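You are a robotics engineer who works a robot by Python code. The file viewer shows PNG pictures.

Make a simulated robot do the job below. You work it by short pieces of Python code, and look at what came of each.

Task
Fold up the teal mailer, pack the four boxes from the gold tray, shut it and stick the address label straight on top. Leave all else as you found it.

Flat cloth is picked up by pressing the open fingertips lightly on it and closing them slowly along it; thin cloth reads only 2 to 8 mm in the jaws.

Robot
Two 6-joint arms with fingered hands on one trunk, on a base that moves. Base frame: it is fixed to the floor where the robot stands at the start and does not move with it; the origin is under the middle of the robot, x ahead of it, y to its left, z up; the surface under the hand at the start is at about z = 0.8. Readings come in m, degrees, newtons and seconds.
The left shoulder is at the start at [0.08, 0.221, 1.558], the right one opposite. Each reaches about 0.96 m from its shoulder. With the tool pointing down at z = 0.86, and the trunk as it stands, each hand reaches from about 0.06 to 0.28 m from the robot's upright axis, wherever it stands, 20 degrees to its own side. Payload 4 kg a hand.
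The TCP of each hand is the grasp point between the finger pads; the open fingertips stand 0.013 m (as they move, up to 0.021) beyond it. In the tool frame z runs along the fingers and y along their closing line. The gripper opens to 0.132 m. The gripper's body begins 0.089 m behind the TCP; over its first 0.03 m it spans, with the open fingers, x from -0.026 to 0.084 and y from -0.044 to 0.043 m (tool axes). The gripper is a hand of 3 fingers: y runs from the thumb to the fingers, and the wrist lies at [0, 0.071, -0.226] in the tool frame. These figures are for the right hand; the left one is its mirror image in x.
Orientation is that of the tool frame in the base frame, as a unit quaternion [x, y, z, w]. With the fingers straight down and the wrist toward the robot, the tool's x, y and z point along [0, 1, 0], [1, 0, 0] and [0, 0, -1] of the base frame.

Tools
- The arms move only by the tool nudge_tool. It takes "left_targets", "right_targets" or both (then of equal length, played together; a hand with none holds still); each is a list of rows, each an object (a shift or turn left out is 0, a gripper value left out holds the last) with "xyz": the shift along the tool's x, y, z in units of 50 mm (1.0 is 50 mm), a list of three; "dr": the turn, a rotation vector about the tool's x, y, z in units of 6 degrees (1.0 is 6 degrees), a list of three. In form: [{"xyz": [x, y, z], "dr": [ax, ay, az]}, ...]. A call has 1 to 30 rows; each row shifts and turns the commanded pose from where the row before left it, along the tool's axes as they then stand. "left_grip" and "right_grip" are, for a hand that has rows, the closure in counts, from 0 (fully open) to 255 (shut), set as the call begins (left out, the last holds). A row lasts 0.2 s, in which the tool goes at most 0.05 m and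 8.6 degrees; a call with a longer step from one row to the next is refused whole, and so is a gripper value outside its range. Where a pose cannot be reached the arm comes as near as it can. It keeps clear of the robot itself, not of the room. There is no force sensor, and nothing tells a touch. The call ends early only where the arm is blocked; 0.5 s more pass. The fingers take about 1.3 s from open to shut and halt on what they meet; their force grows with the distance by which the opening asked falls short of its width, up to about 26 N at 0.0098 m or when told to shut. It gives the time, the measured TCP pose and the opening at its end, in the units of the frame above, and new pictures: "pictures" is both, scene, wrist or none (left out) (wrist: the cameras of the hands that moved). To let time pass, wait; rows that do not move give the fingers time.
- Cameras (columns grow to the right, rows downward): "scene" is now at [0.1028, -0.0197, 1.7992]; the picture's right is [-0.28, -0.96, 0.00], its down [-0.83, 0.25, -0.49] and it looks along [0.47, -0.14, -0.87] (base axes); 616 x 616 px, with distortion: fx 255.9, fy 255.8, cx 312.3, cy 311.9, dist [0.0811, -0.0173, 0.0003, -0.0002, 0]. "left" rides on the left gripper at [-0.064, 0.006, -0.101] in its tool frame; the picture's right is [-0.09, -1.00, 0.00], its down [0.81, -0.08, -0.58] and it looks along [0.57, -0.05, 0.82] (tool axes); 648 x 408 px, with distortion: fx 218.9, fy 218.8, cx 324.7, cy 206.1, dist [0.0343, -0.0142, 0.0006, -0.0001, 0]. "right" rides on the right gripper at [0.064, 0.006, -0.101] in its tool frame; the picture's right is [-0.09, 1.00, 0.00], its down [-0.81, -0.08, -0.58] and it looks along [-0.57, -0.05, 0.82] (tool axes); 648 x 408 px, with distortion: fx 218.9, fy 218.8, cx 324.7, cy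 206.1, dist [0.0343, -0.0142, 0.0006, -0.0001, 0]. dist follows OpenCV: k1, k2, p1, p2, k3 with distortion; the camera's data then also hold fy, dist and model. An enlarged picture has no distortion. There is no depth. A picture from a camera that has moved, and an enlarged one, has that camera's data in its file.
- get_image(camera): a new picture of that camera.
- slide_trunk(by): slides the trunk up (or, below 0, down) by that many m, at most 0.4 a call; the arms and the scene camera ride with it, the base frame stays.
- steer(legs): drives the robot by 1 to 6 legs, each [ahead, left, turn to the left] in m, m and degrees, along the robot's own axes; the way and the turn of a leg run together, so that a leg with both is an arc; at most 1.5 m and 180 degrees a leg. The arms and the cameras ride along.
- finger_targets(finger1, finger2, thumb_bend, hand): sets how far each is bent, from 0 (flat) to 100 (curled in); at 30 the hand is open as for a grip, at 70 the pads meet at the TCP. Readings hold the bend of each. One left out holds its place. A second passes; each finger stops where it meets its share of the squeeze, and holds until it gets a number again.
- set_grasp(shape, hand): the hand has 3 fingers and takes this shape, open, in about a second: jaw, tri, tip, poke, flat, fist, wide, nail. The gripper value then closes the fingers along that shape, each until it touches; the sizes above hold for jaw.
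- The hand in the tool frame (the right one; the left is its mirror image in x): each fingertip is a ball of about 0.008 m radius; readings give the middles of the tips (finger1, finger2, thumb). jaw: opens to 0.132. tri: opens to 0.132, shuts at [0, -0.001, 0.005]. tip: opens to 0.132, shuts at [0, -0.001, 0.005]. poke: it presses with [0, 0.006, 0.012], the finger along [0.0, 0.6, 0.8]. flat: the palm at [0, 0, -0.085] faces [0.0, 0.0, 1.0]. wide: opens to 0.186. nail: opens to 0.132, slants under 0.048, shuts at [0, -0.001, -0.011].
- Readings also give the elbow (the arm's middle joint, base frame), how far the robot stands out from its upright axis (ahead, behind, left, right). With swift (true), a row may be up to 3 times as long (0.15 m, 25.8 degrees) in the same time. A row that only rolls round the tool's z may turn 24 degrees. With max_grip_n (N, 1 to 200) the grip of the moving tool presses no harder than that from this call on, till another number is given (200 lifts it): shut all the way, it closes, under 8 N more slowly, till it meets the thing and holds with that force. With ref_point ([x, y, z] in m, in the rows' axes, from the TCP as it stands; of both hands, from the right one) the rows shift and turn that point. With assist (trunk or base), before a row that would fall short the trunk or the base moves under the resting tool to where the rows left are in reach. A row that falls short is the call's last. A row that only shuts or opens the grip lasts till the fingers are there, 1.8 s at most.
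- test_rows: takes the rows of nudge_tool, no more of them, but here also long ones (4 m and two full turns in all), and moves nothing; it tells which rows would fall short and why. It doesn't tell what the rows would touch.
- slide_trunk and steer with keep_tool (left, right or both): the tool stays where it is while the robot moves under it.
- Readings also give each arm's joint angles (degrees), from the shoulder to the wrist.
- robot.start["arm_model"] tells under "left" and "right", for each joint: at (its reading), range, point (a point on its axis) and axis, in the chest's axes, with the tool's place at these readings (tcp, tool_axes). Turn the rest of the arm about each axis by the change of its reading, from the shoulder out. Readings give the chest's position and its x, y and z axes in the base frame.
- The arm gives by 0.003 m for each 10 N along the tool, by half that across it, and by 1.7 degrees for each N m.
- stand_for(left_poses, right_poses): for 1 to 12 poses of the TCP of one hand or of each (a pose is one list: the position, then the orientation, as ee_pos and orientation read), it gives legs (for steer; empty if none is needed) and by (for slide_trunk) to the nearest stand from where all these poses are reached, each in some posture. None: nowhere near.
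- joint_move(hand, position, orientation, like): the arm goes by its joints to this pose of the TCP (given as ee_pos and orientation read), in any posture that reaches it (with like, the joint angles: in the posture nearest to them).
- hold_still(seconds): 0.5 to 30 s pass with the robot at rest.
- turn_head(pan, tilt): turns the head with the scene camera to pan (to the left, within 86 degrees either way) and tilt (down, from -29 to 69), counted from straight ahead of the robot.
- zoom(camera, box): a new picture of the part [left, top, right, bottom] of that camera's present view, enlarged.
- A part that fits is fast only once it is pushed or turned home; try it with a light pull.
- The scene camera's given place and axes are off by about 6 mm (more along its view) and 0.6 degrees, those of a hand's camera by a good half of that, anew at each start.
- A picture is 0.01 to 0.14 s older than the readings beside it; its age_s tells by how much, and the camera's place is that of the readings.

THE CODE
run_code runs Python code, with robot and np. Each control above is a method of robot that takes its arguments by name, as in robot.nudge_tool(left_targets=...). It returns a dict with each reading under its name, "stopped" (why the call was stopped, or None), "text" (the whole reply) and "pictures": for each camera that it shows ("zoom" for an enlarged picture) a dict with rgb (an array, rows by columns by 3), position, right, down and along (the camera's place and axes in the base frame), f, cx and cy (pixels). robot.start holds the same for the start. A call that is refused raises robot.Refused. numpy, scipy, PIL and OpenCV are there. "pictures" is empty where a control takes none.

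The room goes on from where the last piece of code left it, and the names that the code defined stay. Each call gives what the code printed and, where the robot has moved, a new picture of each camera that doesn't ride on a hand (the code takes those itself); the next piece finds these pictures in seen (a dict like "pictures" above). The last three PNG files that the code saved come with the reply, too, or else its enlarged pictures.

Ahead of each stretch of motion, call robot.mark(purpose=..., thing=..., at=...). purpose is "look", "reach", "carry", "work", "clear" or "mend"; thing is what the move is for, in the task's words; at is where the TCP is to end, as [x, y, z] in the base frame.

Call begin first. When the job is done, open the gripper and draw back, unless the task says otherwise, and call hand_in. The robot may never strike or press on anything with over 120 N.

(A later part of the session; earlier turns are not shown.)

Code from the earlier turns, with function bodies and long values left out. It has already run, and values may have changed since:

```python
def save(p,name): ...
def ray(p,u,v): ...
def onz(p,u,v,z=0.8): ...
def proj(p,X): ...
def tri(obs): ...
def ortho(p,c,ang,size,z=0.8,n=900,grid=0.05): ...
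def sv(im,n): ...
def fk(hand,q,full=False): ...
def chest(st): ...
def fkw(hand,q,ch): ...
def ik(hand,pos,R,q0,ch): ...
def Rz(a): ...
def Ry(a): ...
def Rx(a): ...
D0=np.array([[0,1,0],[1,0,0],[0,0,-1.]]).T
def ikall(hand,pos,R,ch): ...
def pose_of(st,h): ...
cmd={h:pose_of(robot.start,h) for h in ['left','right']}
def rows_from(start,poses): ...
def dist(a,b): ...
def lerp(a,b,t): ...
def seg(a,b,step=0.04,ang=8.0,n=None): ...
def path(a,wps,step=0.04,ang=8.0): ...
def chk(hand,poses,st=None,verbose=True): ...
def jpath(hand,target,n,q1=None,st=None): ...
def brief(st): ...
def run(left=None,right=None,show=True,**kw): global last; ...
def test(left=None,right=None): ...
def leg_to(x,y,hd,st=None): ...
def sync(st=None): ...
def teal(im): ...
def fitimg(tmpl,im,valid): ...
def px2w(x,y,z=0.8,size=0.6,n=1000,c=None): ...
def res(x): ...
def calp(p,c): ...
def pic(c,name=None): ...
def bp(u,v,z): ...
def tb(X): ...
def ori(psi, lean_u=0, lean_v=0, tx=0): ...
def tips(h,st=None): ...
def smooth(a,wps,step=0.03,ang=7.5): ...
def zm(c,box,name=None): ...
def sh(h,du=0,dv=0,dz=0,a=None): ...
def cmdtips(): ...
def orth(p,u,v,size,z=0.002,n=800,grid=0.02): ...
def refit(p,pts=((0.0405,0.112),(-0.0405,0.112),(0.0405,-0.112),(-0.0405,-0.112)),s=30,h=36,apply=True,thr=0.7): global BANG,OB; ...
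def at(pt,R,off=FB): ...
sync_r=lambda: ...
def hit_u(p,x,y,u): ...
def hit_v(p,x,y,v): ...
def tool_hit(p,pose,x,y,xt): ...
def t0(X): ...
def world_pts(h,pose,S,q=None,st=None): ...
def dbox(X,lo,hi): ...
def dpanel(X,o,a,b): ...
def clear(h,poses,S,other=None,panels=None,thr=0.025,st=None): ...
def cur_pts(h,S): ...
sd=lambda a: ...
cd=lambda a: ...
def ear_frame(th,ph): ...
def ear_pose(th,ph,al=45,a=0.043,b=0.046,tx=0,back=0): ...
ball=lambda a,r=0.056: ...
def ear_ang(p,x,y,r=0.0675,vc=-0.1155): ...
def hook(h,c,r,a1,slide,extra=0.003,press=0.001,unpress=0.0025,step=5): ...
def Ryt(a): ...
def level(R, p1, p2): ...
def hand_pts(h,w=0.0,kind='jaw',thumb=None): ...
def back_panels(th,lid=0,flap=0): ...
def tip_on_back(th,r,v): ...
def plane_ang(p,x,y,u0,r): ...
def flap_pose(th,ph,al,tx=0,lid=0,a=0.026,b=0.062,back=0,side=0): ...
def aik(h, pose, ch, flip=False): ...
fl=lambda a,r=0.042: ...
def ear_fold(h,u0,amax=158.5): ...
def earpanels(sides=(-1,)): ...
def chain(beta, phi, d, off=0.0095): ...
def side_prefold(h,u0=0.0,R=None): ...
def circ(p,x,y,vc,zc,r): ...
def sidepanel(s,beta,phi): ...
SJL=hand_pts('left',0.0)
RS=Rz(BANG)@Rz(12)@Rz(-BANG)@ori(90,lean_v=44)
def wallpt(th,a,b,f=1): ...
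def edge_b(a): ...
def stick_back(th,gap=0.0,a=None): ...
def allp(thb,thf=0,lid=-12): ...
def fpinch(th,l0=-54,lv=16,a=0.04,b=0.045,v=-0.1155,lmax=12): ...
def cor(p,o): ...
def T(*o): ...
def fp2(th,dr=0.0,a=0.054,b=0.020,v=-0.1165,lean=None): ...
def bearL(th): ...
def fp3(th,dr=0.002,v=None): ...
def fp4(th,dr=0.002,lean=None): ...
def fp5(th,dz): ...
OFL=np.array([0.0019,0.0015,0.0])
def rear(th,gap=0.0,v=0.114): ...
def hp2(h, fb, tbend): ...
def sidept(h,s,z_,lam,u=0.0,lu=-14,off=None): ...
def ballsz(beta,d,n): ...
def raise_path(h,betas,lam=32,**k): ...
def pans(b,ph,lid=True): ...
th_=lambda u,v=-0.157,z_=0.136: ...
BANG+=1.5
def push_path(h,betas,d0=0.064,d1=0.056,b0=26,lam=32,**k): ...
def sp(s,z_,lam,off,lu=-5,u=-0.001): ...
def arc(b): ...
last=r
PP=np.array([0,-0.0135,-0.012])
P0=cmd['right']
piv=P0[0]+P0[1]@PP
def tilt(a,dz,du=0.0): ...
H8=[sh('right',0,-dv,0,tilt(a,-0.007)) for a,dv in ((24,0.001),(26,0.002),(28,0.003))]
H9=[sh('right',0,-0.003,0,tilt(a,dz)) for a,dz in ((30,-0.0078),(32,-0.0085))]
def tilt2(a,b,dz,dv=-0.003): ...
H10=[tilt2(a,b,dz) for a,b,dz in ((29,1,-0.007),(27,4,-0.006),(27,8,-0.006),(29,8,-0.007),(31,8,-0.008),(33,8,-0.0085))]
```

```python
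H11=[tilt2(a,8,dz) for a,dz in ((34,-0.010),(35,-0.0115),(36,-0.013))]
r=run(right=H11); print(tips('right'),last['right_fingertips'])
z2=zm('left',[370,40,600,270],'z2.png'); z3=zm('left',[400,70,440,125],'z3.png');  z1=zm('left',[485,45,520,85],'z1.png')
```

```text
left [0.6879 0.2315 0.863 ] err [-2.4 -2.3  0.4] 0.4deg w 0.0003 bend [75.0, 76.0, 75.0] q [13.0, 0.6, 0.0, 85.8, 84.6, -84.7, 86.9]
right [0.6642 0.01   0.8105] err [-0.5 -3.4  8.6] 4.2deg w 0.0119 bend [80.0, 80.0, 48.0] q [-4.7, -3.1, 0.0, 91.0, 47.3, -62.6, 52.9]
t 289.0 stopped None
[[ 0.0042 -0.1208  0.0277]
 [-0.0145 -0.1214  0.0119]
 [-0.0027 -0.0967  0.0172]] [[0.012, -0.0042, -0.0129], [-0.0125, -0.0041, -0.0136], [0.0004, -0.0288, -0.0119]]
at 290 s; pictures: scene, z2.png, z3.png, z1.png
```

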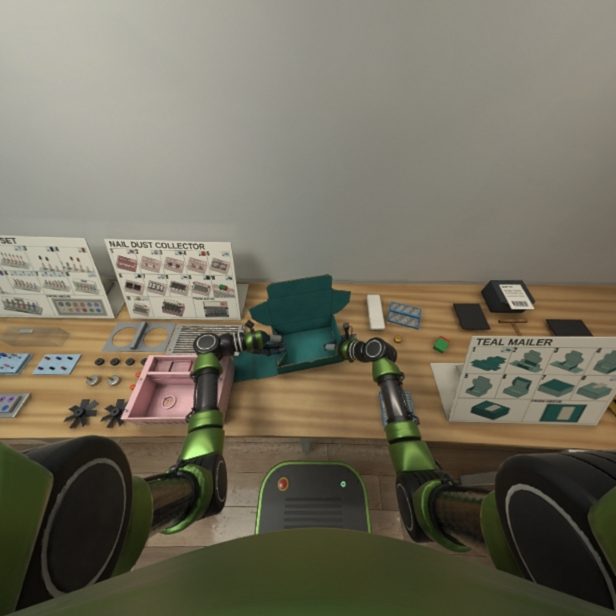

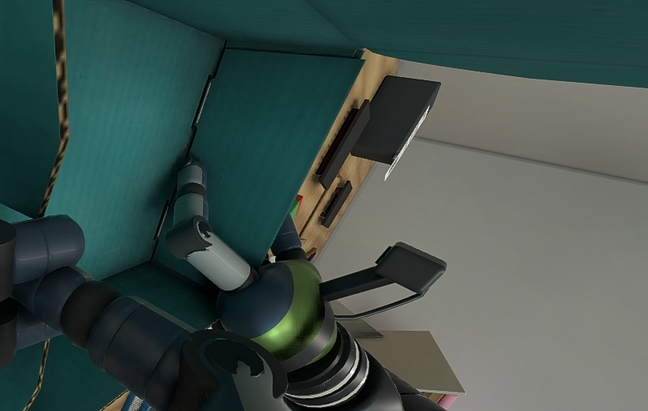

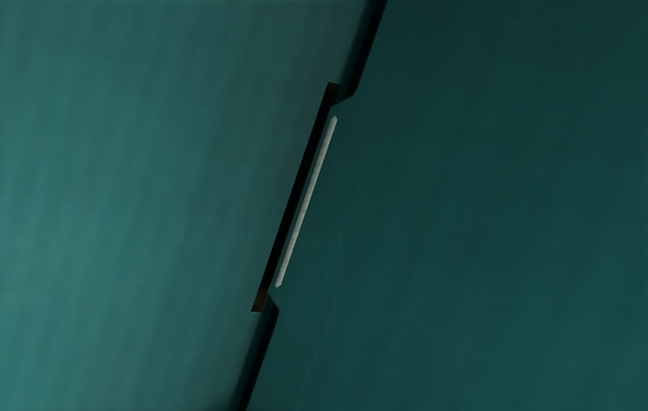

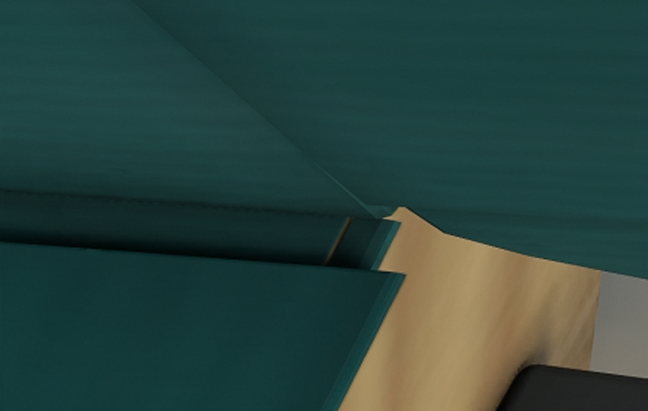

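```python
print('apex rear',[hit_u(z1,404,274,u).round(4) for u in (0.074,0.078)])
zs=zm('scene',[300,300,370,370]); 
Rr=[tilt2(a,b,dz) for a,b,dz in ((33,8,-0.009),(29,6,-0.0065),(25,3,-0.006))]
ORn=world_pts('right',Rr[-1],hp2('right',78,50),chk('right',Rr)[1][-1])
LO=np.array([0,0.007,-0.002])
def oriL(psi,tilt=44,lu=0): return Rz(BANG)@Ry(lu)@Rz(psi)@D0@Rx(tilt)
print(np.round(Rz(-BANG)@RS,3)); print(np.round(Rz(-BANG)@oriL(94),3))
VAP=-0.1055
for psi in (115,125,135):
  for u0 in (0.04,0.05):
    p=cor(at((u0,VAP,0.088),oriL(psi),LO),OFL); print(psi,u0,end=' ')
    clear('left',[p],SJL,other=ORn,panels={k:v for k,v in back_panels(85,0,3).items() if 'ear' not in k})
```

```text
apex rear [array([ 0.074 , -0.1482,  0.0732]), array([ 0.078 , -0.2229,  0.0599])]
right n 3 worst 0.0000 min [ -7.  -3.  88.  44. -70.  55.] max [ -5.   1.  90.  45. -59.  60.] end [ -5.   1.  88.  45. -70.  60.]
[[-0.998 -0.048  0.047]
 [-0.067  0.718 -0.693]
 [-0.    -0.695 -0.719]]
[[-0.998 -0.05   0.048]
 [-0.07   0.718 -0.693]
 [ 0.    -0.695 -0.719]]
115 0.04 left n 1 worst 0.0000 min [-19.   7.  83.  79. -32.  99.] max [-19.   7.  83.  79. -32.  99.] end [-19.   7.  83.  79. -32.  99.]
  clear (m,row,sphere): {'other': (0.0199, 0, 21), 'back': (0.0219, 0, 0), 'lid': (0.0005, 0, 33)} max joint step 
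115 0.05 left n 1 worst 0.0000 min [-18.   8.  81.  80. -33.  98.] max [-18.   8.  81.  80. -33.  98.] end [-18.   8.  81.  80. -33.  98.]
  clear (m,row,sphere): {'back': (0.0126, 0, 0), 'lid': (-0.0095, 0, 33), 'flapR': (0.0183, 0, 19)} max joint step 
125 0.04 left n 1 worst 0.0000 min [-23.   5.  85.  70. -19. 109.] max [-23.   5.  85.  70. -19. 109.] end [-23.   5.  85.  70. -19. 109.]
  clear (m,row,sphere): {'other': (0.0203, 0, 24), 'back': (0.0223, 0, 0), 'lid': (0.0175, 0, 33)} max joint step 
125 0.05 left n 1 worst 0.0000 min [-23.   6.  84.  72. -19. 108.] max [-23.   6.  84.  72. -19. 108.] end [-23.   6.  84.  72. -19. 108.]
  clear (m,row,sphere): {'back': (0.013, 0, 0), 'lid': (0.0075, 0, 33), 'flapR': (0.0161, 0, 19)} max joint step 
135 0.04 left n 1 worst 0.0000 min [-28.   4.  87.  22.  -7. 157.] max [-28.   4.  87.  22.  -7. 157.] end [-28.   4.  87.  22.  -7. 157.]
  clear (m,row,sphere): {'other': (0.0199, 0, 24), 'back': (0.0231, 0, 0), 'lid': (0.0224, 0, 0), 'flapR': (0.0242, 0, 19)} max joint step 
135 0.05 left n 1 worst 0.0000 min [-27.   5.  85.  30.  -7. 150.] max [-27.   5.  85.  30.  -7. 150.] end [-27.   5.  85.  30.  -7. 150.]
  clear (m,row,sphere): {'back': (0.0137, 0, 0), 'lid': (0.0124, 0, 0), 'flapR': (0.0143, 0, 19)} max joint step
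at 292 s; pictures: 587_zoom.png
```

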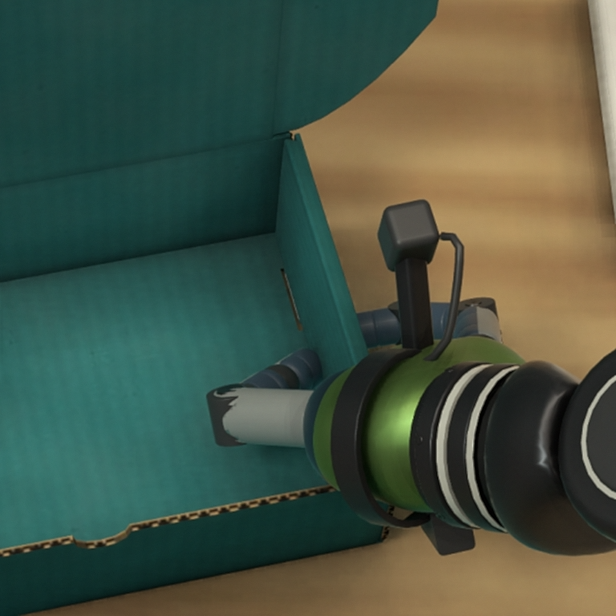

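```python
print('apex rear',T((zs,288,140),(z1,404,274)),'apex mid',tb(onz(zs,352,355,0.8795)))
RP=oriL(122,42)
def lp(z_,u0=0.04,v=None): return cor(at((u0,VAP if v is None else v,z_),RP,LO),OFL)
P1=cmd['left']
w0=[sh('left',0,0,d,P1) for d in (0.005,0.014,0.028)]
m1=(bp(0.01,0.03,0.115),lerp(P1,lp(0.1),0.5)[1])
Lp=w0+path(w0[-1],[m1,lp(0.112),lp(0.098)],0.03,6)
clear('left',Lp,SJL,other=ORn,panels={k:v for k,v in back_panels(85,0,3).items() if 'ear' not in k})
```

```text
apex rear (array([ 0.0712, -0.1069,  0.0802]), 0.0007) apex mid [-0.0328 -0.1022  0.0795]
left n 12 worst 0.0000 min [-22.  -4.  85.  59. -86.  87.] max [ 13.   6. 100.  84. -24. 121.] end [-22.   6.  87.  63. -24. 116.]
  clear (m,row,sphere): {'other': (0.0174, 10, 10), 'lid': (0.012, 11, 33), 'flapR': (0.0242, 10, 0), 'flapL': (0.0099, 0, 33)} max joint step [5. 3. 4. 6. 9. 6.]
at 292 s; pictures: none, as the robot has not moved
```

```python
robot.mark(purpose='reach',thing='top of the right side wall',at=list(map(float,lp(0.088)[0])))
r=run(left=Lp,right=Rr); print(tips('left')); print(tips('right'))
pl=pic('left','l.png'); zs=zm('scene',[290,300,370,380],'zs.png'); pr=pic('right','r.png')
```

```text
left [0.7052 0.0194 0.9025] err [-2.3 -2.4  1.3] 0.3deg w 0.0003 bend [75.0, 76.0, 75.0] q [-23.0, 4.9, 0.0, 88.7, 61.2, -23.9, 118.2]
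right [0.6627 0.0122 0.8068] err [-1.2 -2.2  0.3] 0.5deg w 0.0099 bend [79.0, 80.0, 48.0] q [-4.0, 0.3, 0.0, 89.7, 45.5, -71.0, 59.7]
t 294.5 stopped None
[[ 0.0551 -0.108   0.1037]
 [ 0.0361 -0.122   0.1047]
 [ 0.0429 -0.1117  0.1015]]
[[ 0.0047 -0.1212  0.0241]
 [-0.015  -0.121   0.0109]
 [-0.0043 -0.0984  0.0166]]
at 294 s; pictures: scene, l.png, zs.png, r.png
```

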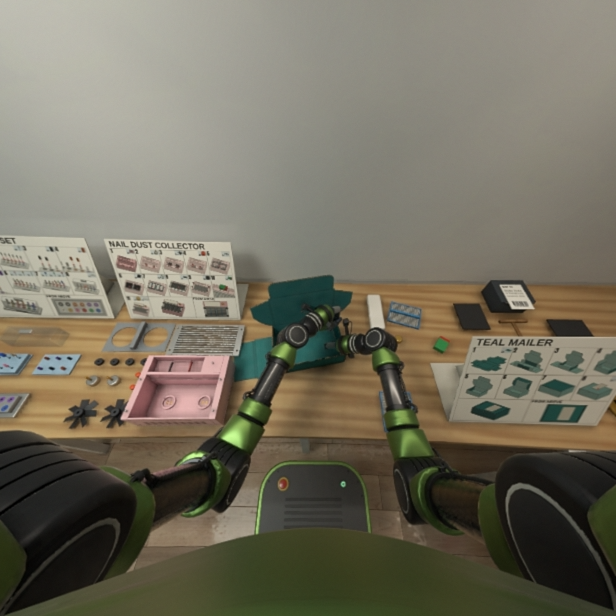

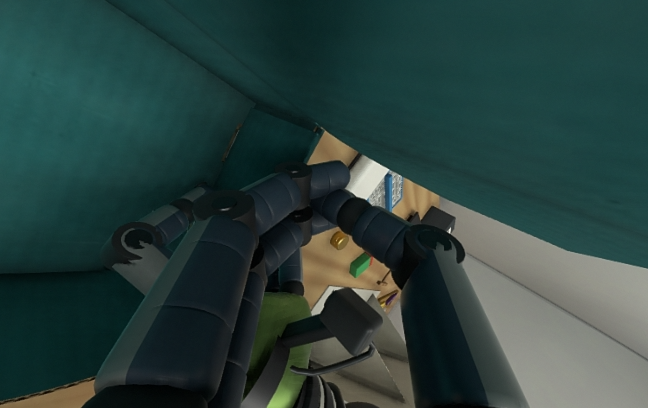

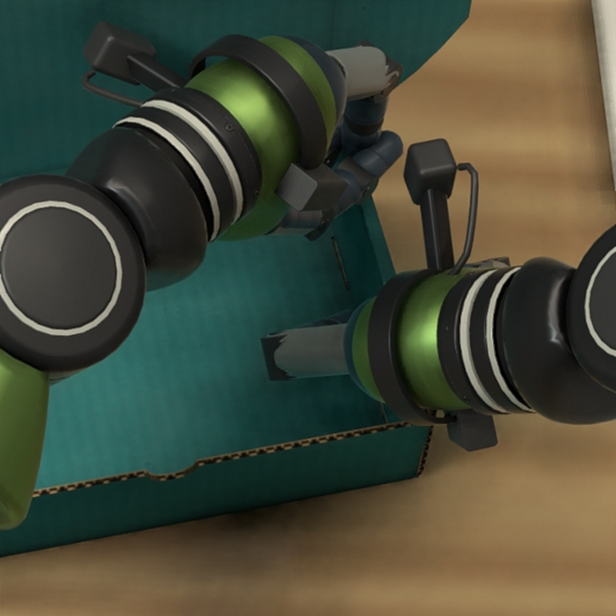

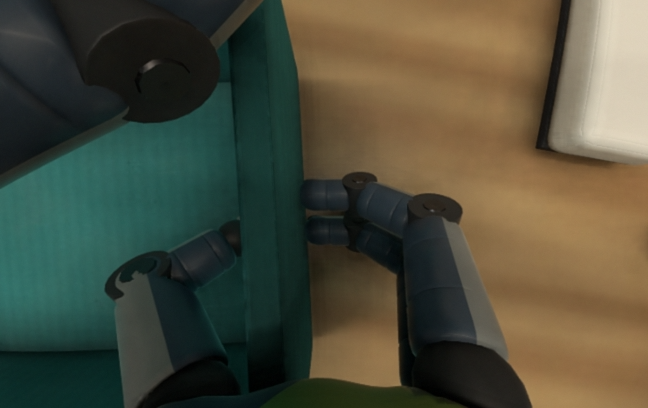

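```python
z0=zm('left',[205,110,265,170],'z0.png')
P1=cmd['left']
robot.mark(purpose='work',thing='top of the right side wall (press the tabs home)',at=list(map(float,sh('left',0,-0.004,-0.021,P1)[0])))
r=run(left=[sh('left',0,dv,dz,P1) for dv,dz in ((-0.003,-0.006),(-0.004,-0.011),(-0.004,-0.014),(-0.0035,-0.017),(-0.003,-0.020))]); print(tips('left')); print(tips('right'))
pl=pic('left','l.png'); z3=zm('left',[205,110,285,180],'z3.png')
```

```text
left [0.7041 0.0153 0.8883] err [-3.  -3.5  7.1] 0.6deg w 0.0003 bend [75.0, 76.0, 75.0] q [-23.3, 5.6, 0.0, 85.3, 67.0, -22.4, 112.2]
right [0.6625 0.0123 0.8069] err [-1.4 -2.1  0.4] 0.5deg w 0.0099 bend [79.0, 80.0, 48.0] q [-4.0, 0.4, 0.0, 89.4, 45.5, -70.9, 59.7]
t 295.8 stopped None
[[ 0.0545 -0.1122  0.0895]
 [ 0.0346 -0.1265  0.0918]
 [ 0.0423 -0.1159  0.0873]]
[[ 0.0044 -0.1212  0.0242]
 [-0.0152 -0.1209  0.0109]
 [-0.0046 -0.0983  0.0167]]
at 296 s; pictures: scene, z0.png, l.png, z3.png
```

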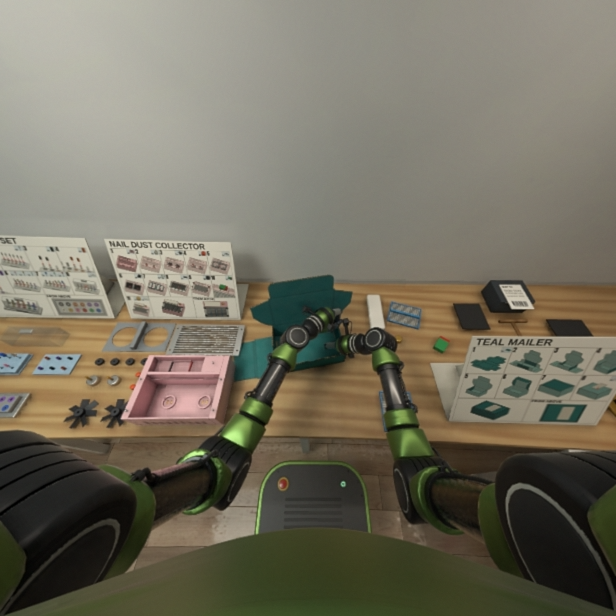

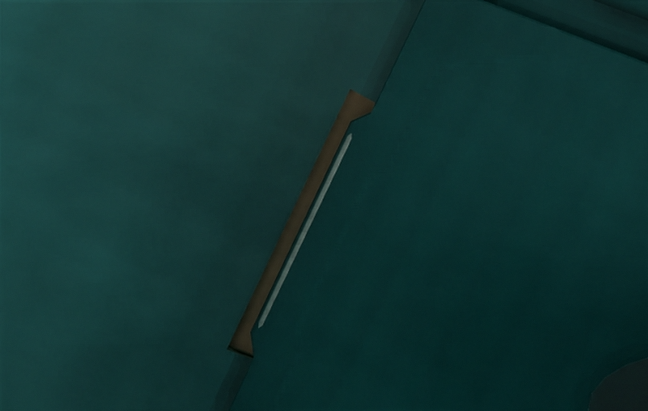

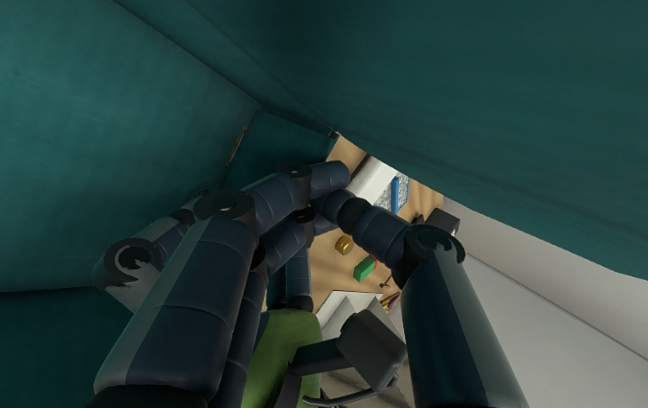

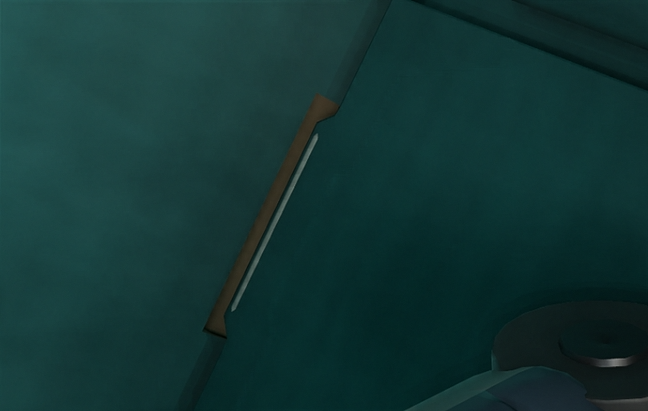

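```python
r=run(left=[sh('left',0,dv,dz,P1) for dv,dz in ((-0.002,-0.022),(-0.001,-0.024),(0.0,-0.0265))]); print(tips('left')); print(tips('right'))
pl=pic('left','l.png'); z3=zm('left',[205,110,285,180],'z3.png'); z4=zm('left',[270,110,370,190],'z4.png')
```

```text
left [0.7053 0.0175 0.885 ] err [-2.2 -4.3 10.3] 0.5deg w 0.0003 bend [75.0, 77.0, 74.0] q [-23.0, 5.4, 0.0, 84.8, 69.0, -22.4, 109.8]
right [0.6624 0.0122 0.8067] err [-1.5 -2.2  0.2] 0.5deg w 0.0099 bend [79.0, 80.0, 48.0] q [-4.0, 0.6, 0.0, 89.2, 45.5, -70.8, 59.7]
t 296.9 stopped None
[[ 0.0554 -0.1099  0.0862]
 [ 0.036  -0.1252  0.0903]
 [ 0.0447 -0.1147  0.0853]]
[[ 0.0044 -0.1213  0.024 ]
 [-0.0153 -0.1211  0.0107]
 [-0.0047 -0.0984  0.0165]]
at 297 s; pictures: scene, l.png, z3.png, z4.png
```

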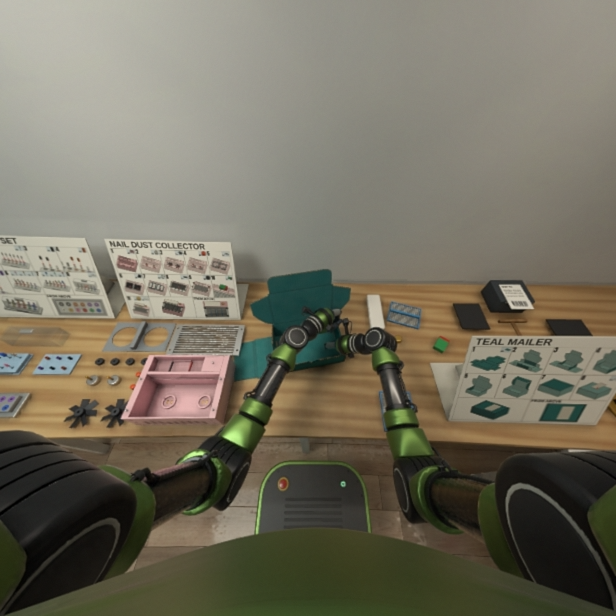

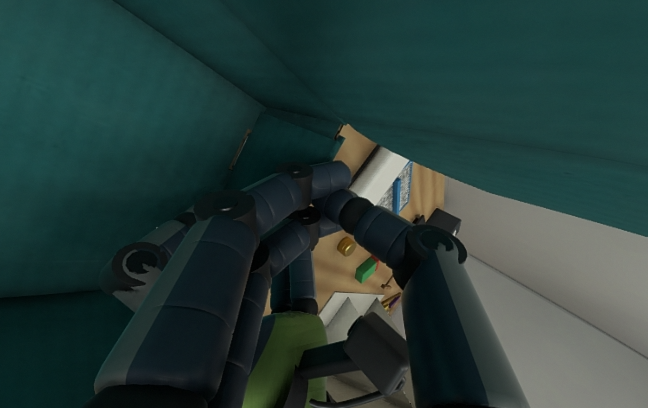

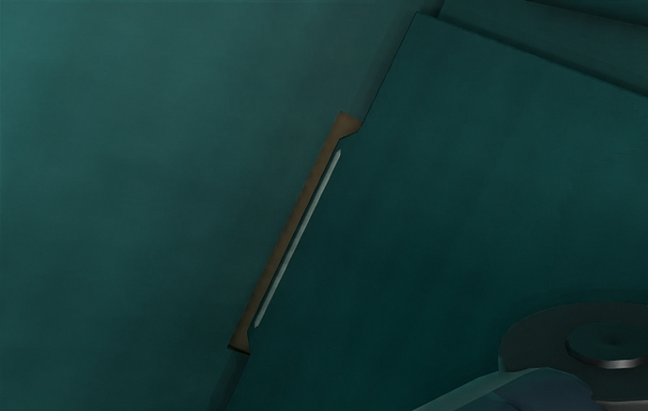

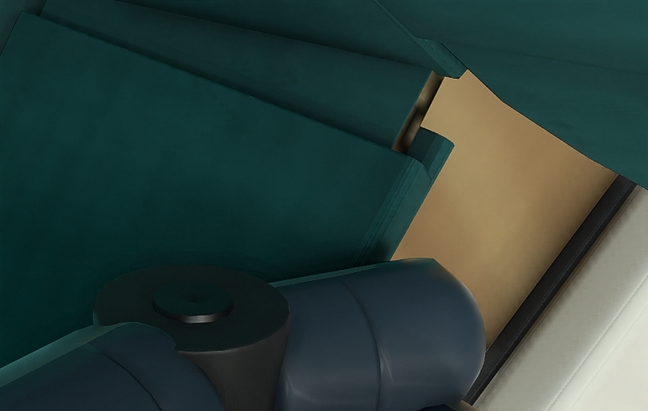

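```python
r=run(left=[sh('left',0,dv,dz,P1) for dv,dz in ((0.0003,-0.028),(0.0006,-0.030),(0.001,-0.0315))]); print(tips('left')); print(tips('right'))
pl=pic('left','l.png'); z3=zm('left',[205,110,285,180],'z3.png'); z4=zm('left',[270,110,370,190],'z4.png')
```

```text
left [0.7055 0.0182 0.8834] err [-2.1 -4.6 13.7] 0.6deg w 0.0003 bend [75.0, 77.0, 73.0] q [-22.9, 5.4, 0.0, 84.4, 70.5, -22.3, 108.3]
right [0.6608 0.0117 0.8065] err [-3.1 -2.7  0. ] 0.3deg w 0.0099 bend [79.0, 80.0, 48.0] q [-4.0, 0.6, 0.0, 89.1, 45.4, -70.8, 59.7]
t 297.9 stopped None
[[ 0.0559 -0.1101  0.0857]
 [ 0.0364 -0.1247  0.0883]
 [ 0.0445 -0.1154  0.0834]]
[[ 0.0028 -0.1219  0.0238]
 [-0.0168 -0.1217  0.0105]
 [-0.0062 -0.0991  0.0162]]
at 298 s; pictures: scene, l.png, z3.png, z4.png
```

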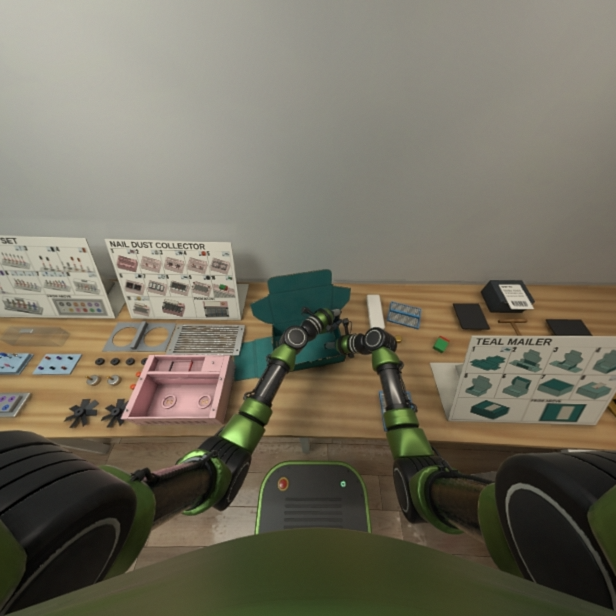

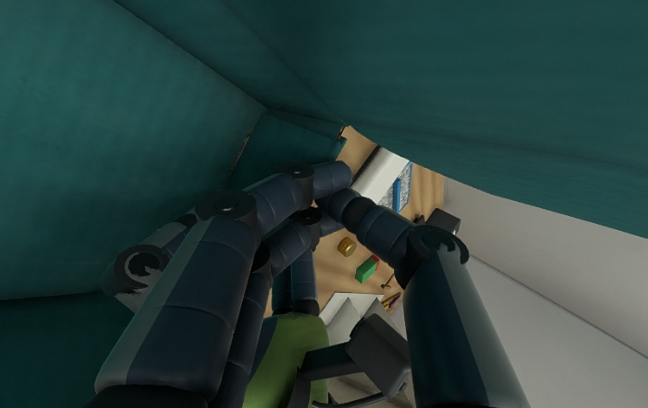

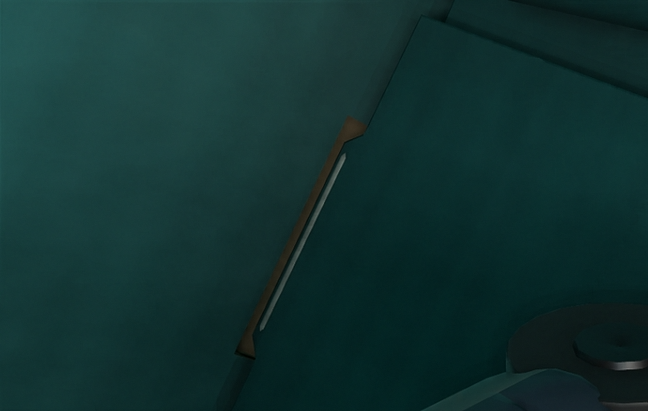

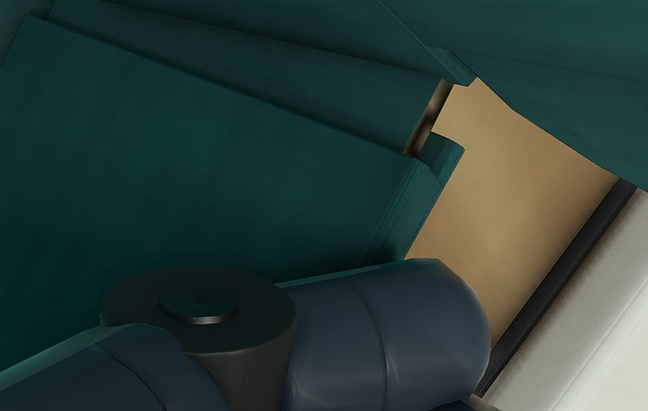

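```python
z3=zm('left',[228,122,268,152],'z3.png'); z4=zm('left',[322,116,362,146],'z4.png'); pr=pic('right','r.png')
print(tb(pl['position']))
print('spine pts',[hit_u(z4,x,y,0.0725).round(4) for x,y in ((0,0),)])
```

```text
[ 0.0613 -0.0226  0.1505]
spine pts [array([ 0.0725, -0.0728,  0.097 ])]
at 298 s; pictures: z3.png, z4.png, r.png
```

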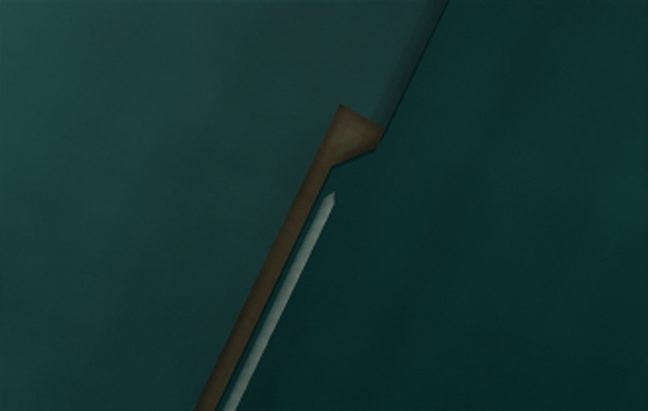

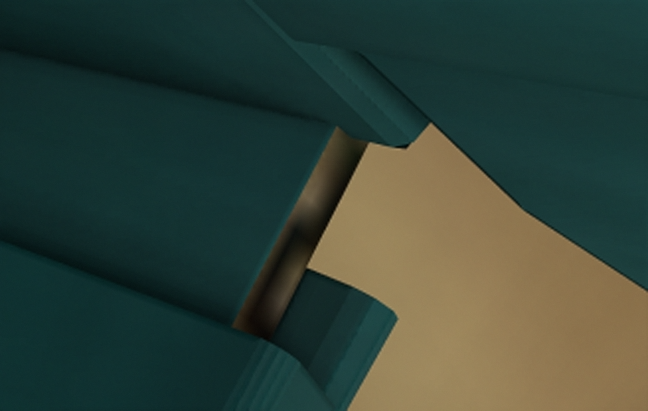

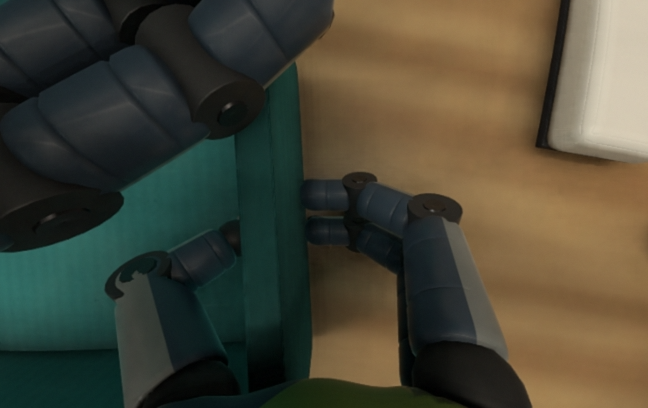

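```python
zs=zm('scene',[220,250,390,420],'zs.png')
for v in (-0.107,-0.109,-0.111): print(v,'ear root top',hit_v(z4,350,133,v).round(4),'ear at spine',hit_v(z4,252,333,v).round(4),'outer inner top',hit_v(z4,355,290,v-0.0015).round(4),'spine inner edge',hit_v(z4,262,340,v+0.003).round(4))
print('lid top',plane_ang(zs,300,92,0.0785,0.289)[:1])
print('base back crease',tb(onz(pl,264,107,0.8025)),tb(onz(pl,120,0,0.8025)))
print('ear root line', hit_v(pl,266,107,-0.107), hit_v(pl,342,125,-0.107))
```

```text
-0.107 ear root top [ 0.08   -0.107   0.0792] ear at spine [ 0.0725 -0.107   0.0794] outer inner top [ 0.0754 -0.1085  0.0814] spine inner edge [ 0.072  -0.104   0.0824]
-0.109 ear root top [ 0.0804 -0.109   0.0775] ear at spine [ 0.0728 -0.109   0.0777] outer inner top [ 0.0758 -0.1105  0.0798] spine inner edge [ 0.0723 -0.106   0.0807]
-0.111 ear root top [ 0.0809 -0.111   0.0758] ear at spine [ 0.073 -0.111  0.076] outer inner top [ 0.0761 -0.1125  0.0782] spine inner edge [ 0.0726 -0.108   0.0791]
lid top [(array([ 0.1017, -0.0089,  0.2891]), 85.4)]
base back crease [ 0.0742 -0.1123  0.0025] [ 0.0797 -0.0359  0.0025]
ear root line [ 0.0739 -0.107   0.0133] [ 0.08   -0.107   0.0779]
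at 298 s; pictures: zs.png
```

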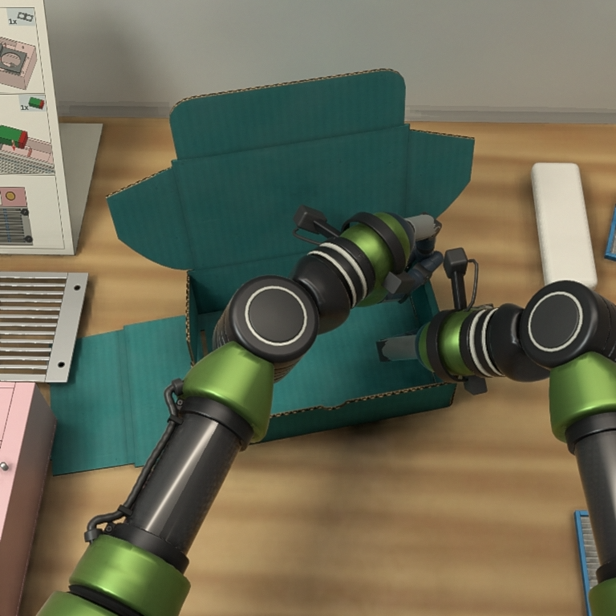

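```python
pl=pic('left'); z4=zm('left',[326,126,356,156],'z4.png')
A=tb(onz(pl,264,107,0.8025)); B=tb(onz(pl,120,0,0.8025)); print(A,B,np.degrees(np.arctan2(-(B-A)[0],(B-A)[1])))
print('left: ',tb(onz(zs,54,473,0.802)),tb(onz(zs,135,464,0.802)),tb(onz(zs,123,324,0.802)),'FR bottom',tb(onz(zs,452,404,0.801)))
X=bp(0.0725,-0.110,0.078); q=proj(z4,[X,X+Rz(BANG-3)@np.array([0,-0.005,0]),X+np.array([0,0,0.005]),X+Rz(BANG-3)@np.array([-0.005,0,0])]); print(q[0],q[1:]-q[0])
```

```text
[ 0.0742 -0.1123  0.0025] [ 0.0797 -0.0359  0.0025] -4.156288568462088
left:  [-0.0547  0.2749  0.002 ] [-0.0645  0.1993  0.002 ] [0.0904 0.1928 0.002 ] FR bottom [-0.0786 -0.1132  0.001 ]
[282.9325 216.7006] [[ 66.7844  56.1531]
 [100.4563  43.8722]
 [-68.3918 123.5282]]
at 298 s; pictures: z4.png
```

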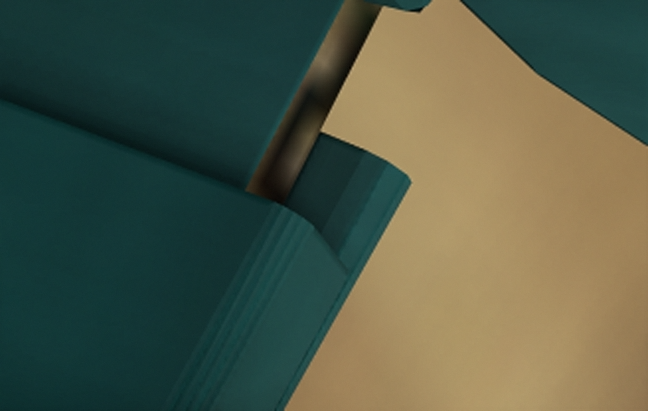

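```python
r=run(left=[sh('left',0,dv,dz,P1) for dv,dz in ((0.001,-0.0315),(0.0013,-0.0335),(0.0016,-0.0355),(0.002,-0.0375))],right=[cmd['right']],right_grip=255,max_grip_n=200) if False else None
r=run(right=[cmd['right']],right_grip=255,max_grip_n=4,show=False)
r=run(left=[sh('left',0,dv,dz,P1) for dv,dz in ((0.0013,-0.0335),(0.0016,-0.0355),(0.002,-0.0375))]); print(tips('left')); print(tips('right'))
pl=pic('left'); z3=zm('left',[205,110,285,180],'z3.png'); z4=zm('left',[326,126,366,166],'z4.png'); zs=zm('scene',[220,250,390,420],'zs.png')
```

```text
left [0.7049 0.0189 0.8831] err [-2.8 -4.9 19.4] 0.8deg w 0.0003 bend [76.0, 77.0, 73.0] q [-22.8, 5.4, 0.0, 84.0, 72.0, -22.3, 106.8]
right [0.6596 0.012  0.8058] err [-4.3 -2.4 -0.7] 0.3deg w 0.0093 bend [79.0, 79.0, 48.0] q [-4.0, 0.5, 0.0, 89.2, 45.5, -70.8, 59.6]
t 299.7 stopped None
[[ 0.0553 -0.1102  0.0862]
 [ 0.0363 -0.1242  0.0886]
 [ 0.0456 -0.1153  0.0843]]
[[ 0.0022 -0.1221  0.0226]
 [-0.0179 -0.1214  0.0082]
 [-0.0073 -0.097   0.0144]]
at 300 s; pictures: scene, z3.png, z4.png, zs.png
```

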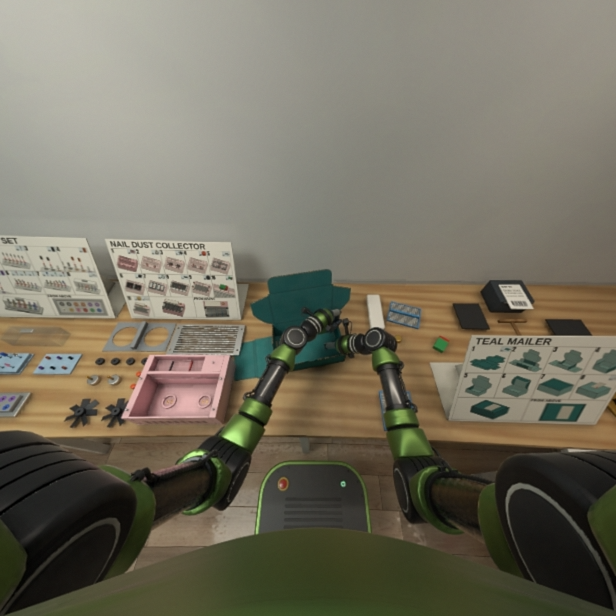

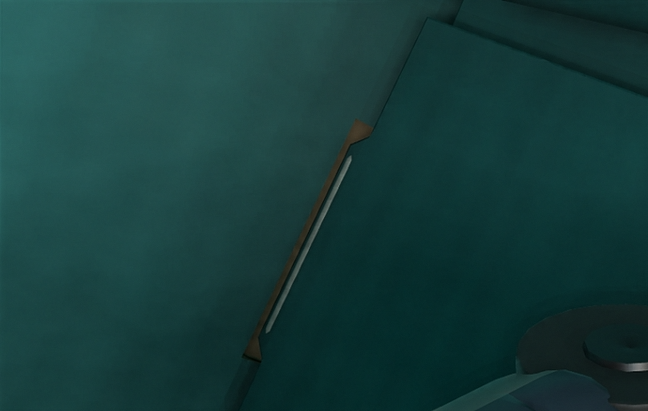

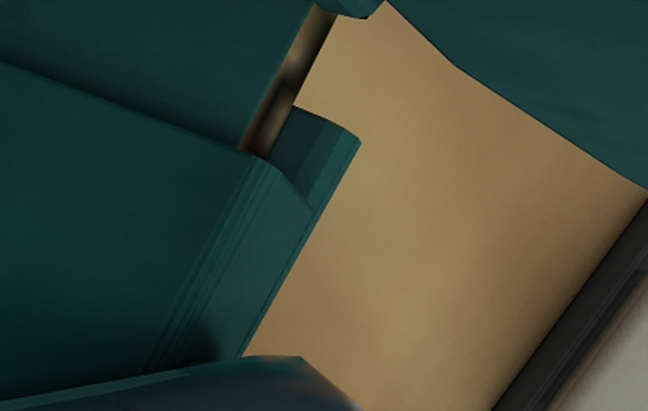

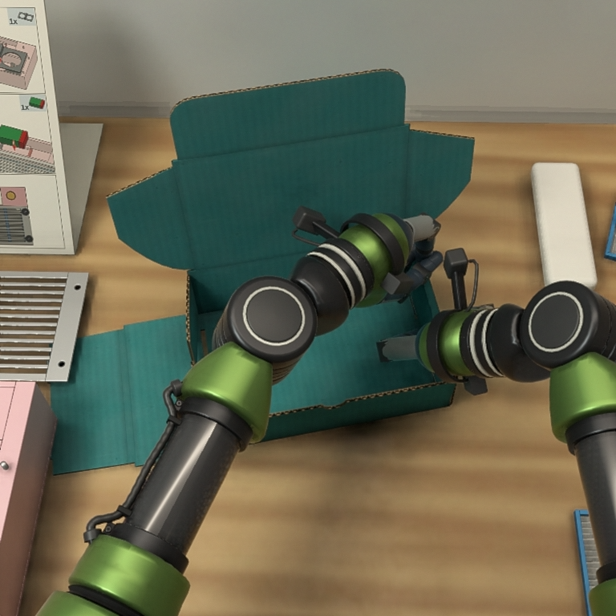

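```python
seq=((0.001,-0.030),(-0.001,-0.022),(-0.002,-0.015),(0.001,-0.011),(0.005,-0.011),(0.0055,-0.016),(0.006,-0.021),(0.007,-0.025),(0.0078,-0.028),(0.0085,-0.031))
robot.mark(purpose='work',thing='top of the right side wall (press the tabs home)',at=list(map(float,sh('left',0,0.007,-0.022,P1)[0])))
r=run(left=[sh('left',0,dv,dz,P1) for dv,dz in seq],right=[cmd['right']],right_grip=255) 
print(tips('left')); print(tips('right'))
pl=pic('left','l.png'); z3=zm('left',[210,110,290,180],'z3.png'); z4=zm('left',[330,126,380,176],'z4.png')
```

```text
left [0.7051 0.0259 0.8857] err [-3.5 -4.3 15.5] 1.1deg w 0.0003 bend [74.0, 76.0, 71.0] q [-22.1, 4.5, 0.0, 85.5, 72.2, -22.9, 106.1]
right [0.6606 0.0119 0.8058] err [-3.3 -2.5 -0.7] 0.3deg w 0.0093 bend [79.0, 80.0, 48.0] q [-4.0, 0.5, 0.0, 89.2, 45.5, -70.8, 59.6]
t 302.1 stopped None
[[ 0.055  -0.1022  0.0848]
 [ 0.0354 -0.1166  0.0871]
 [ 0.0438 -0.1076  0.0853]]
[[ 0.0033 -0.1221  0.0226]
 [-0.017  -0.1213  0.0093]
 [-0.0063 -0.097   0.0145]]
at 302 s; pictures: scene, l.png, z3.png, z4.png
```

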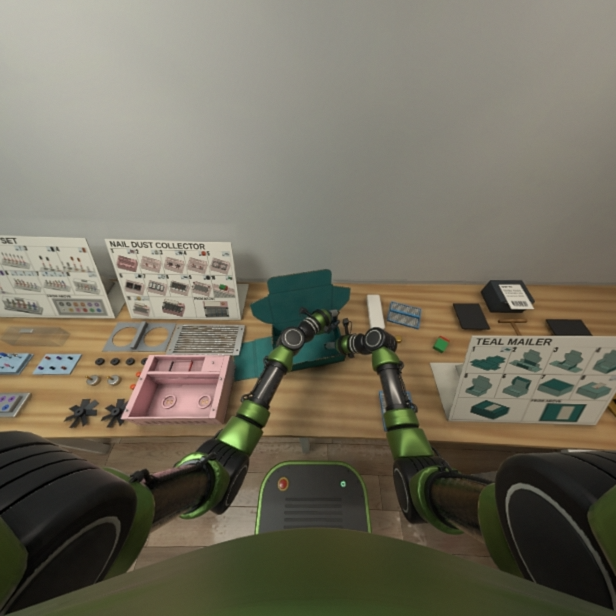

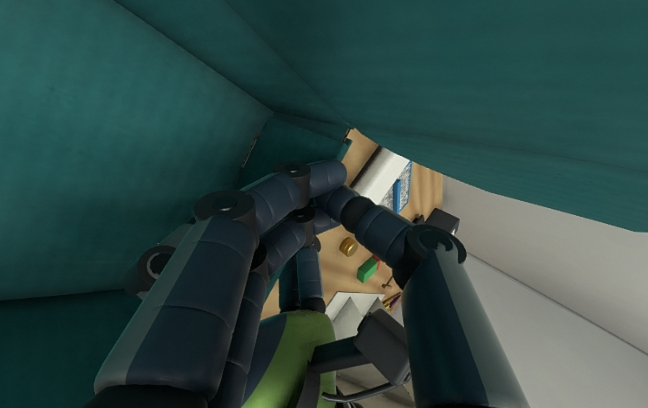

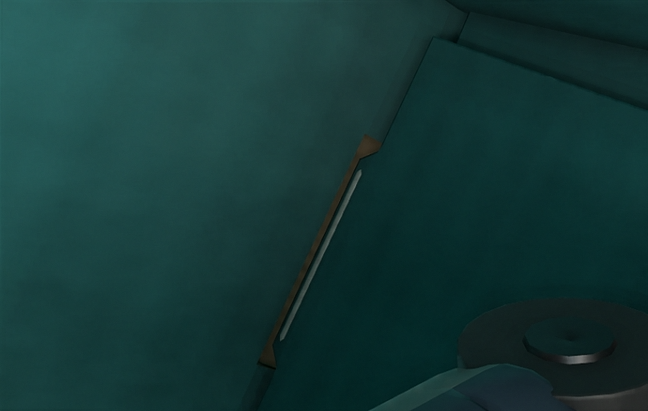

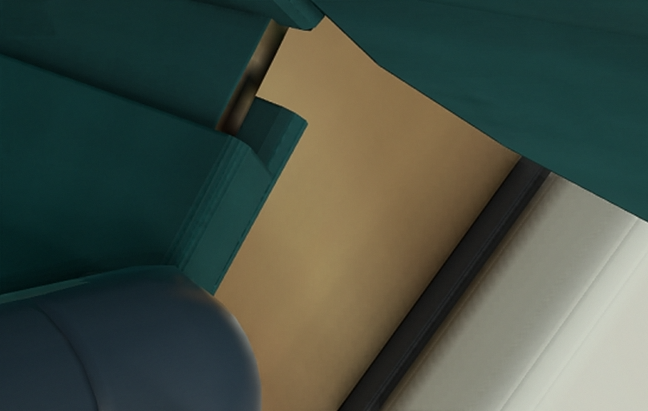

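```python
r=run(right=[cmd['right']]*3,right_grip=255,max_grip_n=200); print(tips('left')); print(tips('right'))
z3=zm('left',[210,110,290,180],'z3.png'); z4=zm('left',[330,126,380,176],'z4.png'); z5=zm('left',[238,128,272,152],'z5.png')
```

```text
left [0.7055 0.0259 0.8856] err [-3.1 -4.3 15.4] 1.3deg w 0.0003 bend [74.0, 76.0, 71.0] q [-22.1, 4.4, 0.0, 85.5, 72.4, -22.9, 105.9]
right [0.661  0.0119 0.8053] err [-2.9 -2.5 -1.2] 0.3deg w 0.0093 bend [80.0, 80.0, 48.0] q [-4.1, 0.5, 0.0, 89.2, 45.3, -70.7, 59.8]
t 303.1 stopped None
[[ 0.0554 -0.1021  0.0847]
 [ 0.0358 -0.1166  0.087 ]
 [ 0.0442 -0.1076  0.0852]]
[[ 0.0028 -0.1215  0.0221]
 [-0.0166 -0.1206  0.0099]
 [-0.0067 -0.0986  0.0147]]
at 303 s; pictures: scene, z3.png, z4.png, z5.png
```

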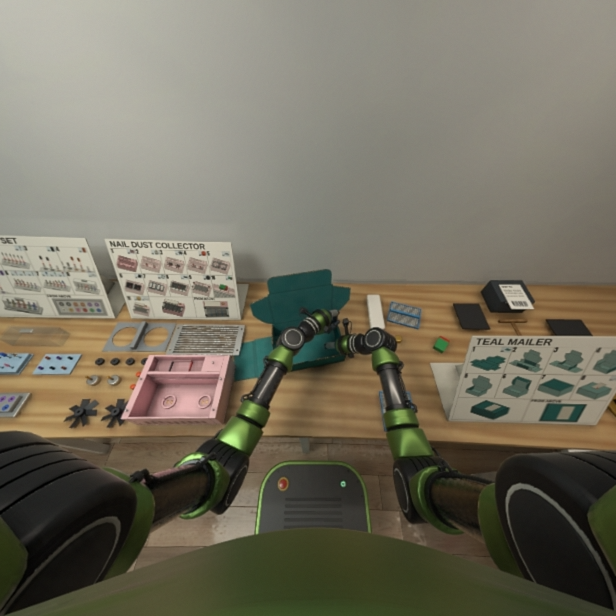

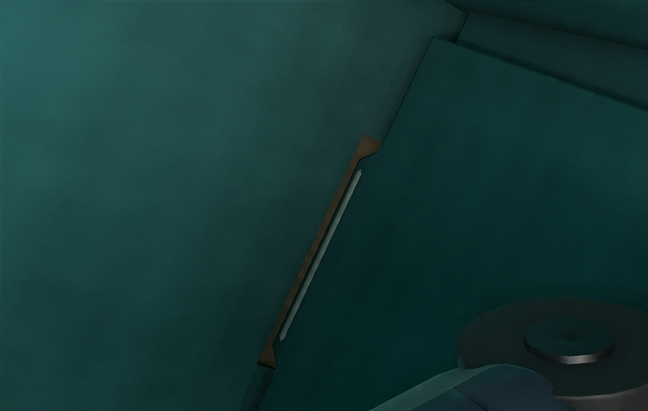

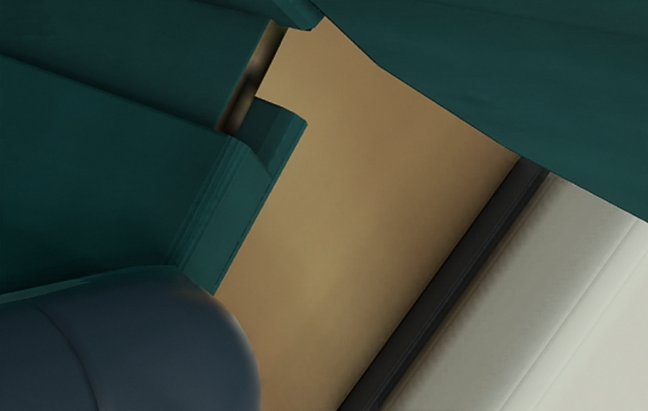

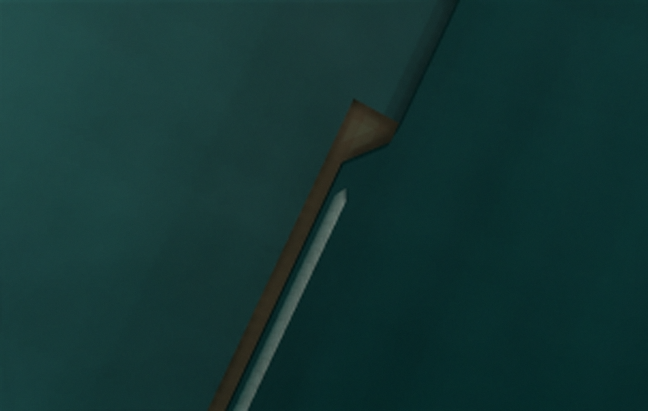

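```python
robot.mark(purpose='work',thing='right side wall (check that the tabs hold)',at=list(map(float,sh('left',0,0.003,-0.006,P1)[0])))
r=run(left=[sh('left',0,dv,dz,P1) for dv,dz in ((0.007,-0.026),(0.005,-0.02),(0.004,-0.014),(0.004,-0.008),(0.004,-0.004))],right=[cmd['right']],right_grip=255,max_grip_n=4) 
print(tips('left')); print(tips('right'))
pl=pic('left','l.png'); z3=zm('left',[210,110,290,180],'z3.png'); z4=zm('left',[315,116,365,166],'z4.png')
```

```text
left [0.7063 0.0222 0.8975] err [-1.7 -3.6  0.3] 0.1deg w 0.0003 bend [73.0, 75.0, 70.0] q [-22.6, 4.6, 0.0, 88.4, 62.8, -23.9, 116.1]
right [0.6621 0.0126 0.8071] err [-1.8 -1.8  0.6] 0.4deg w 0.0093 bend [79.0, 80.0, 48.0] q [-4.0, 0.3, 0.0, 89.8, 45.4, -71.0, 59.8]
t 304.6 stopped None
[[ 0.0552 -0.1052  0.0945]
 [ 0.0357 -0.1187  0.0973]
 [ 0.0446 -0.11    0.0955]]
[[ 0.0046 -0.1218  0.0243]
 [-0.0165 -0.1205  0.0108]
 [-0.0046 -0.098   0.0164]]
at 305 s; pictures: scene, l.png, z3.png, z4.png
```

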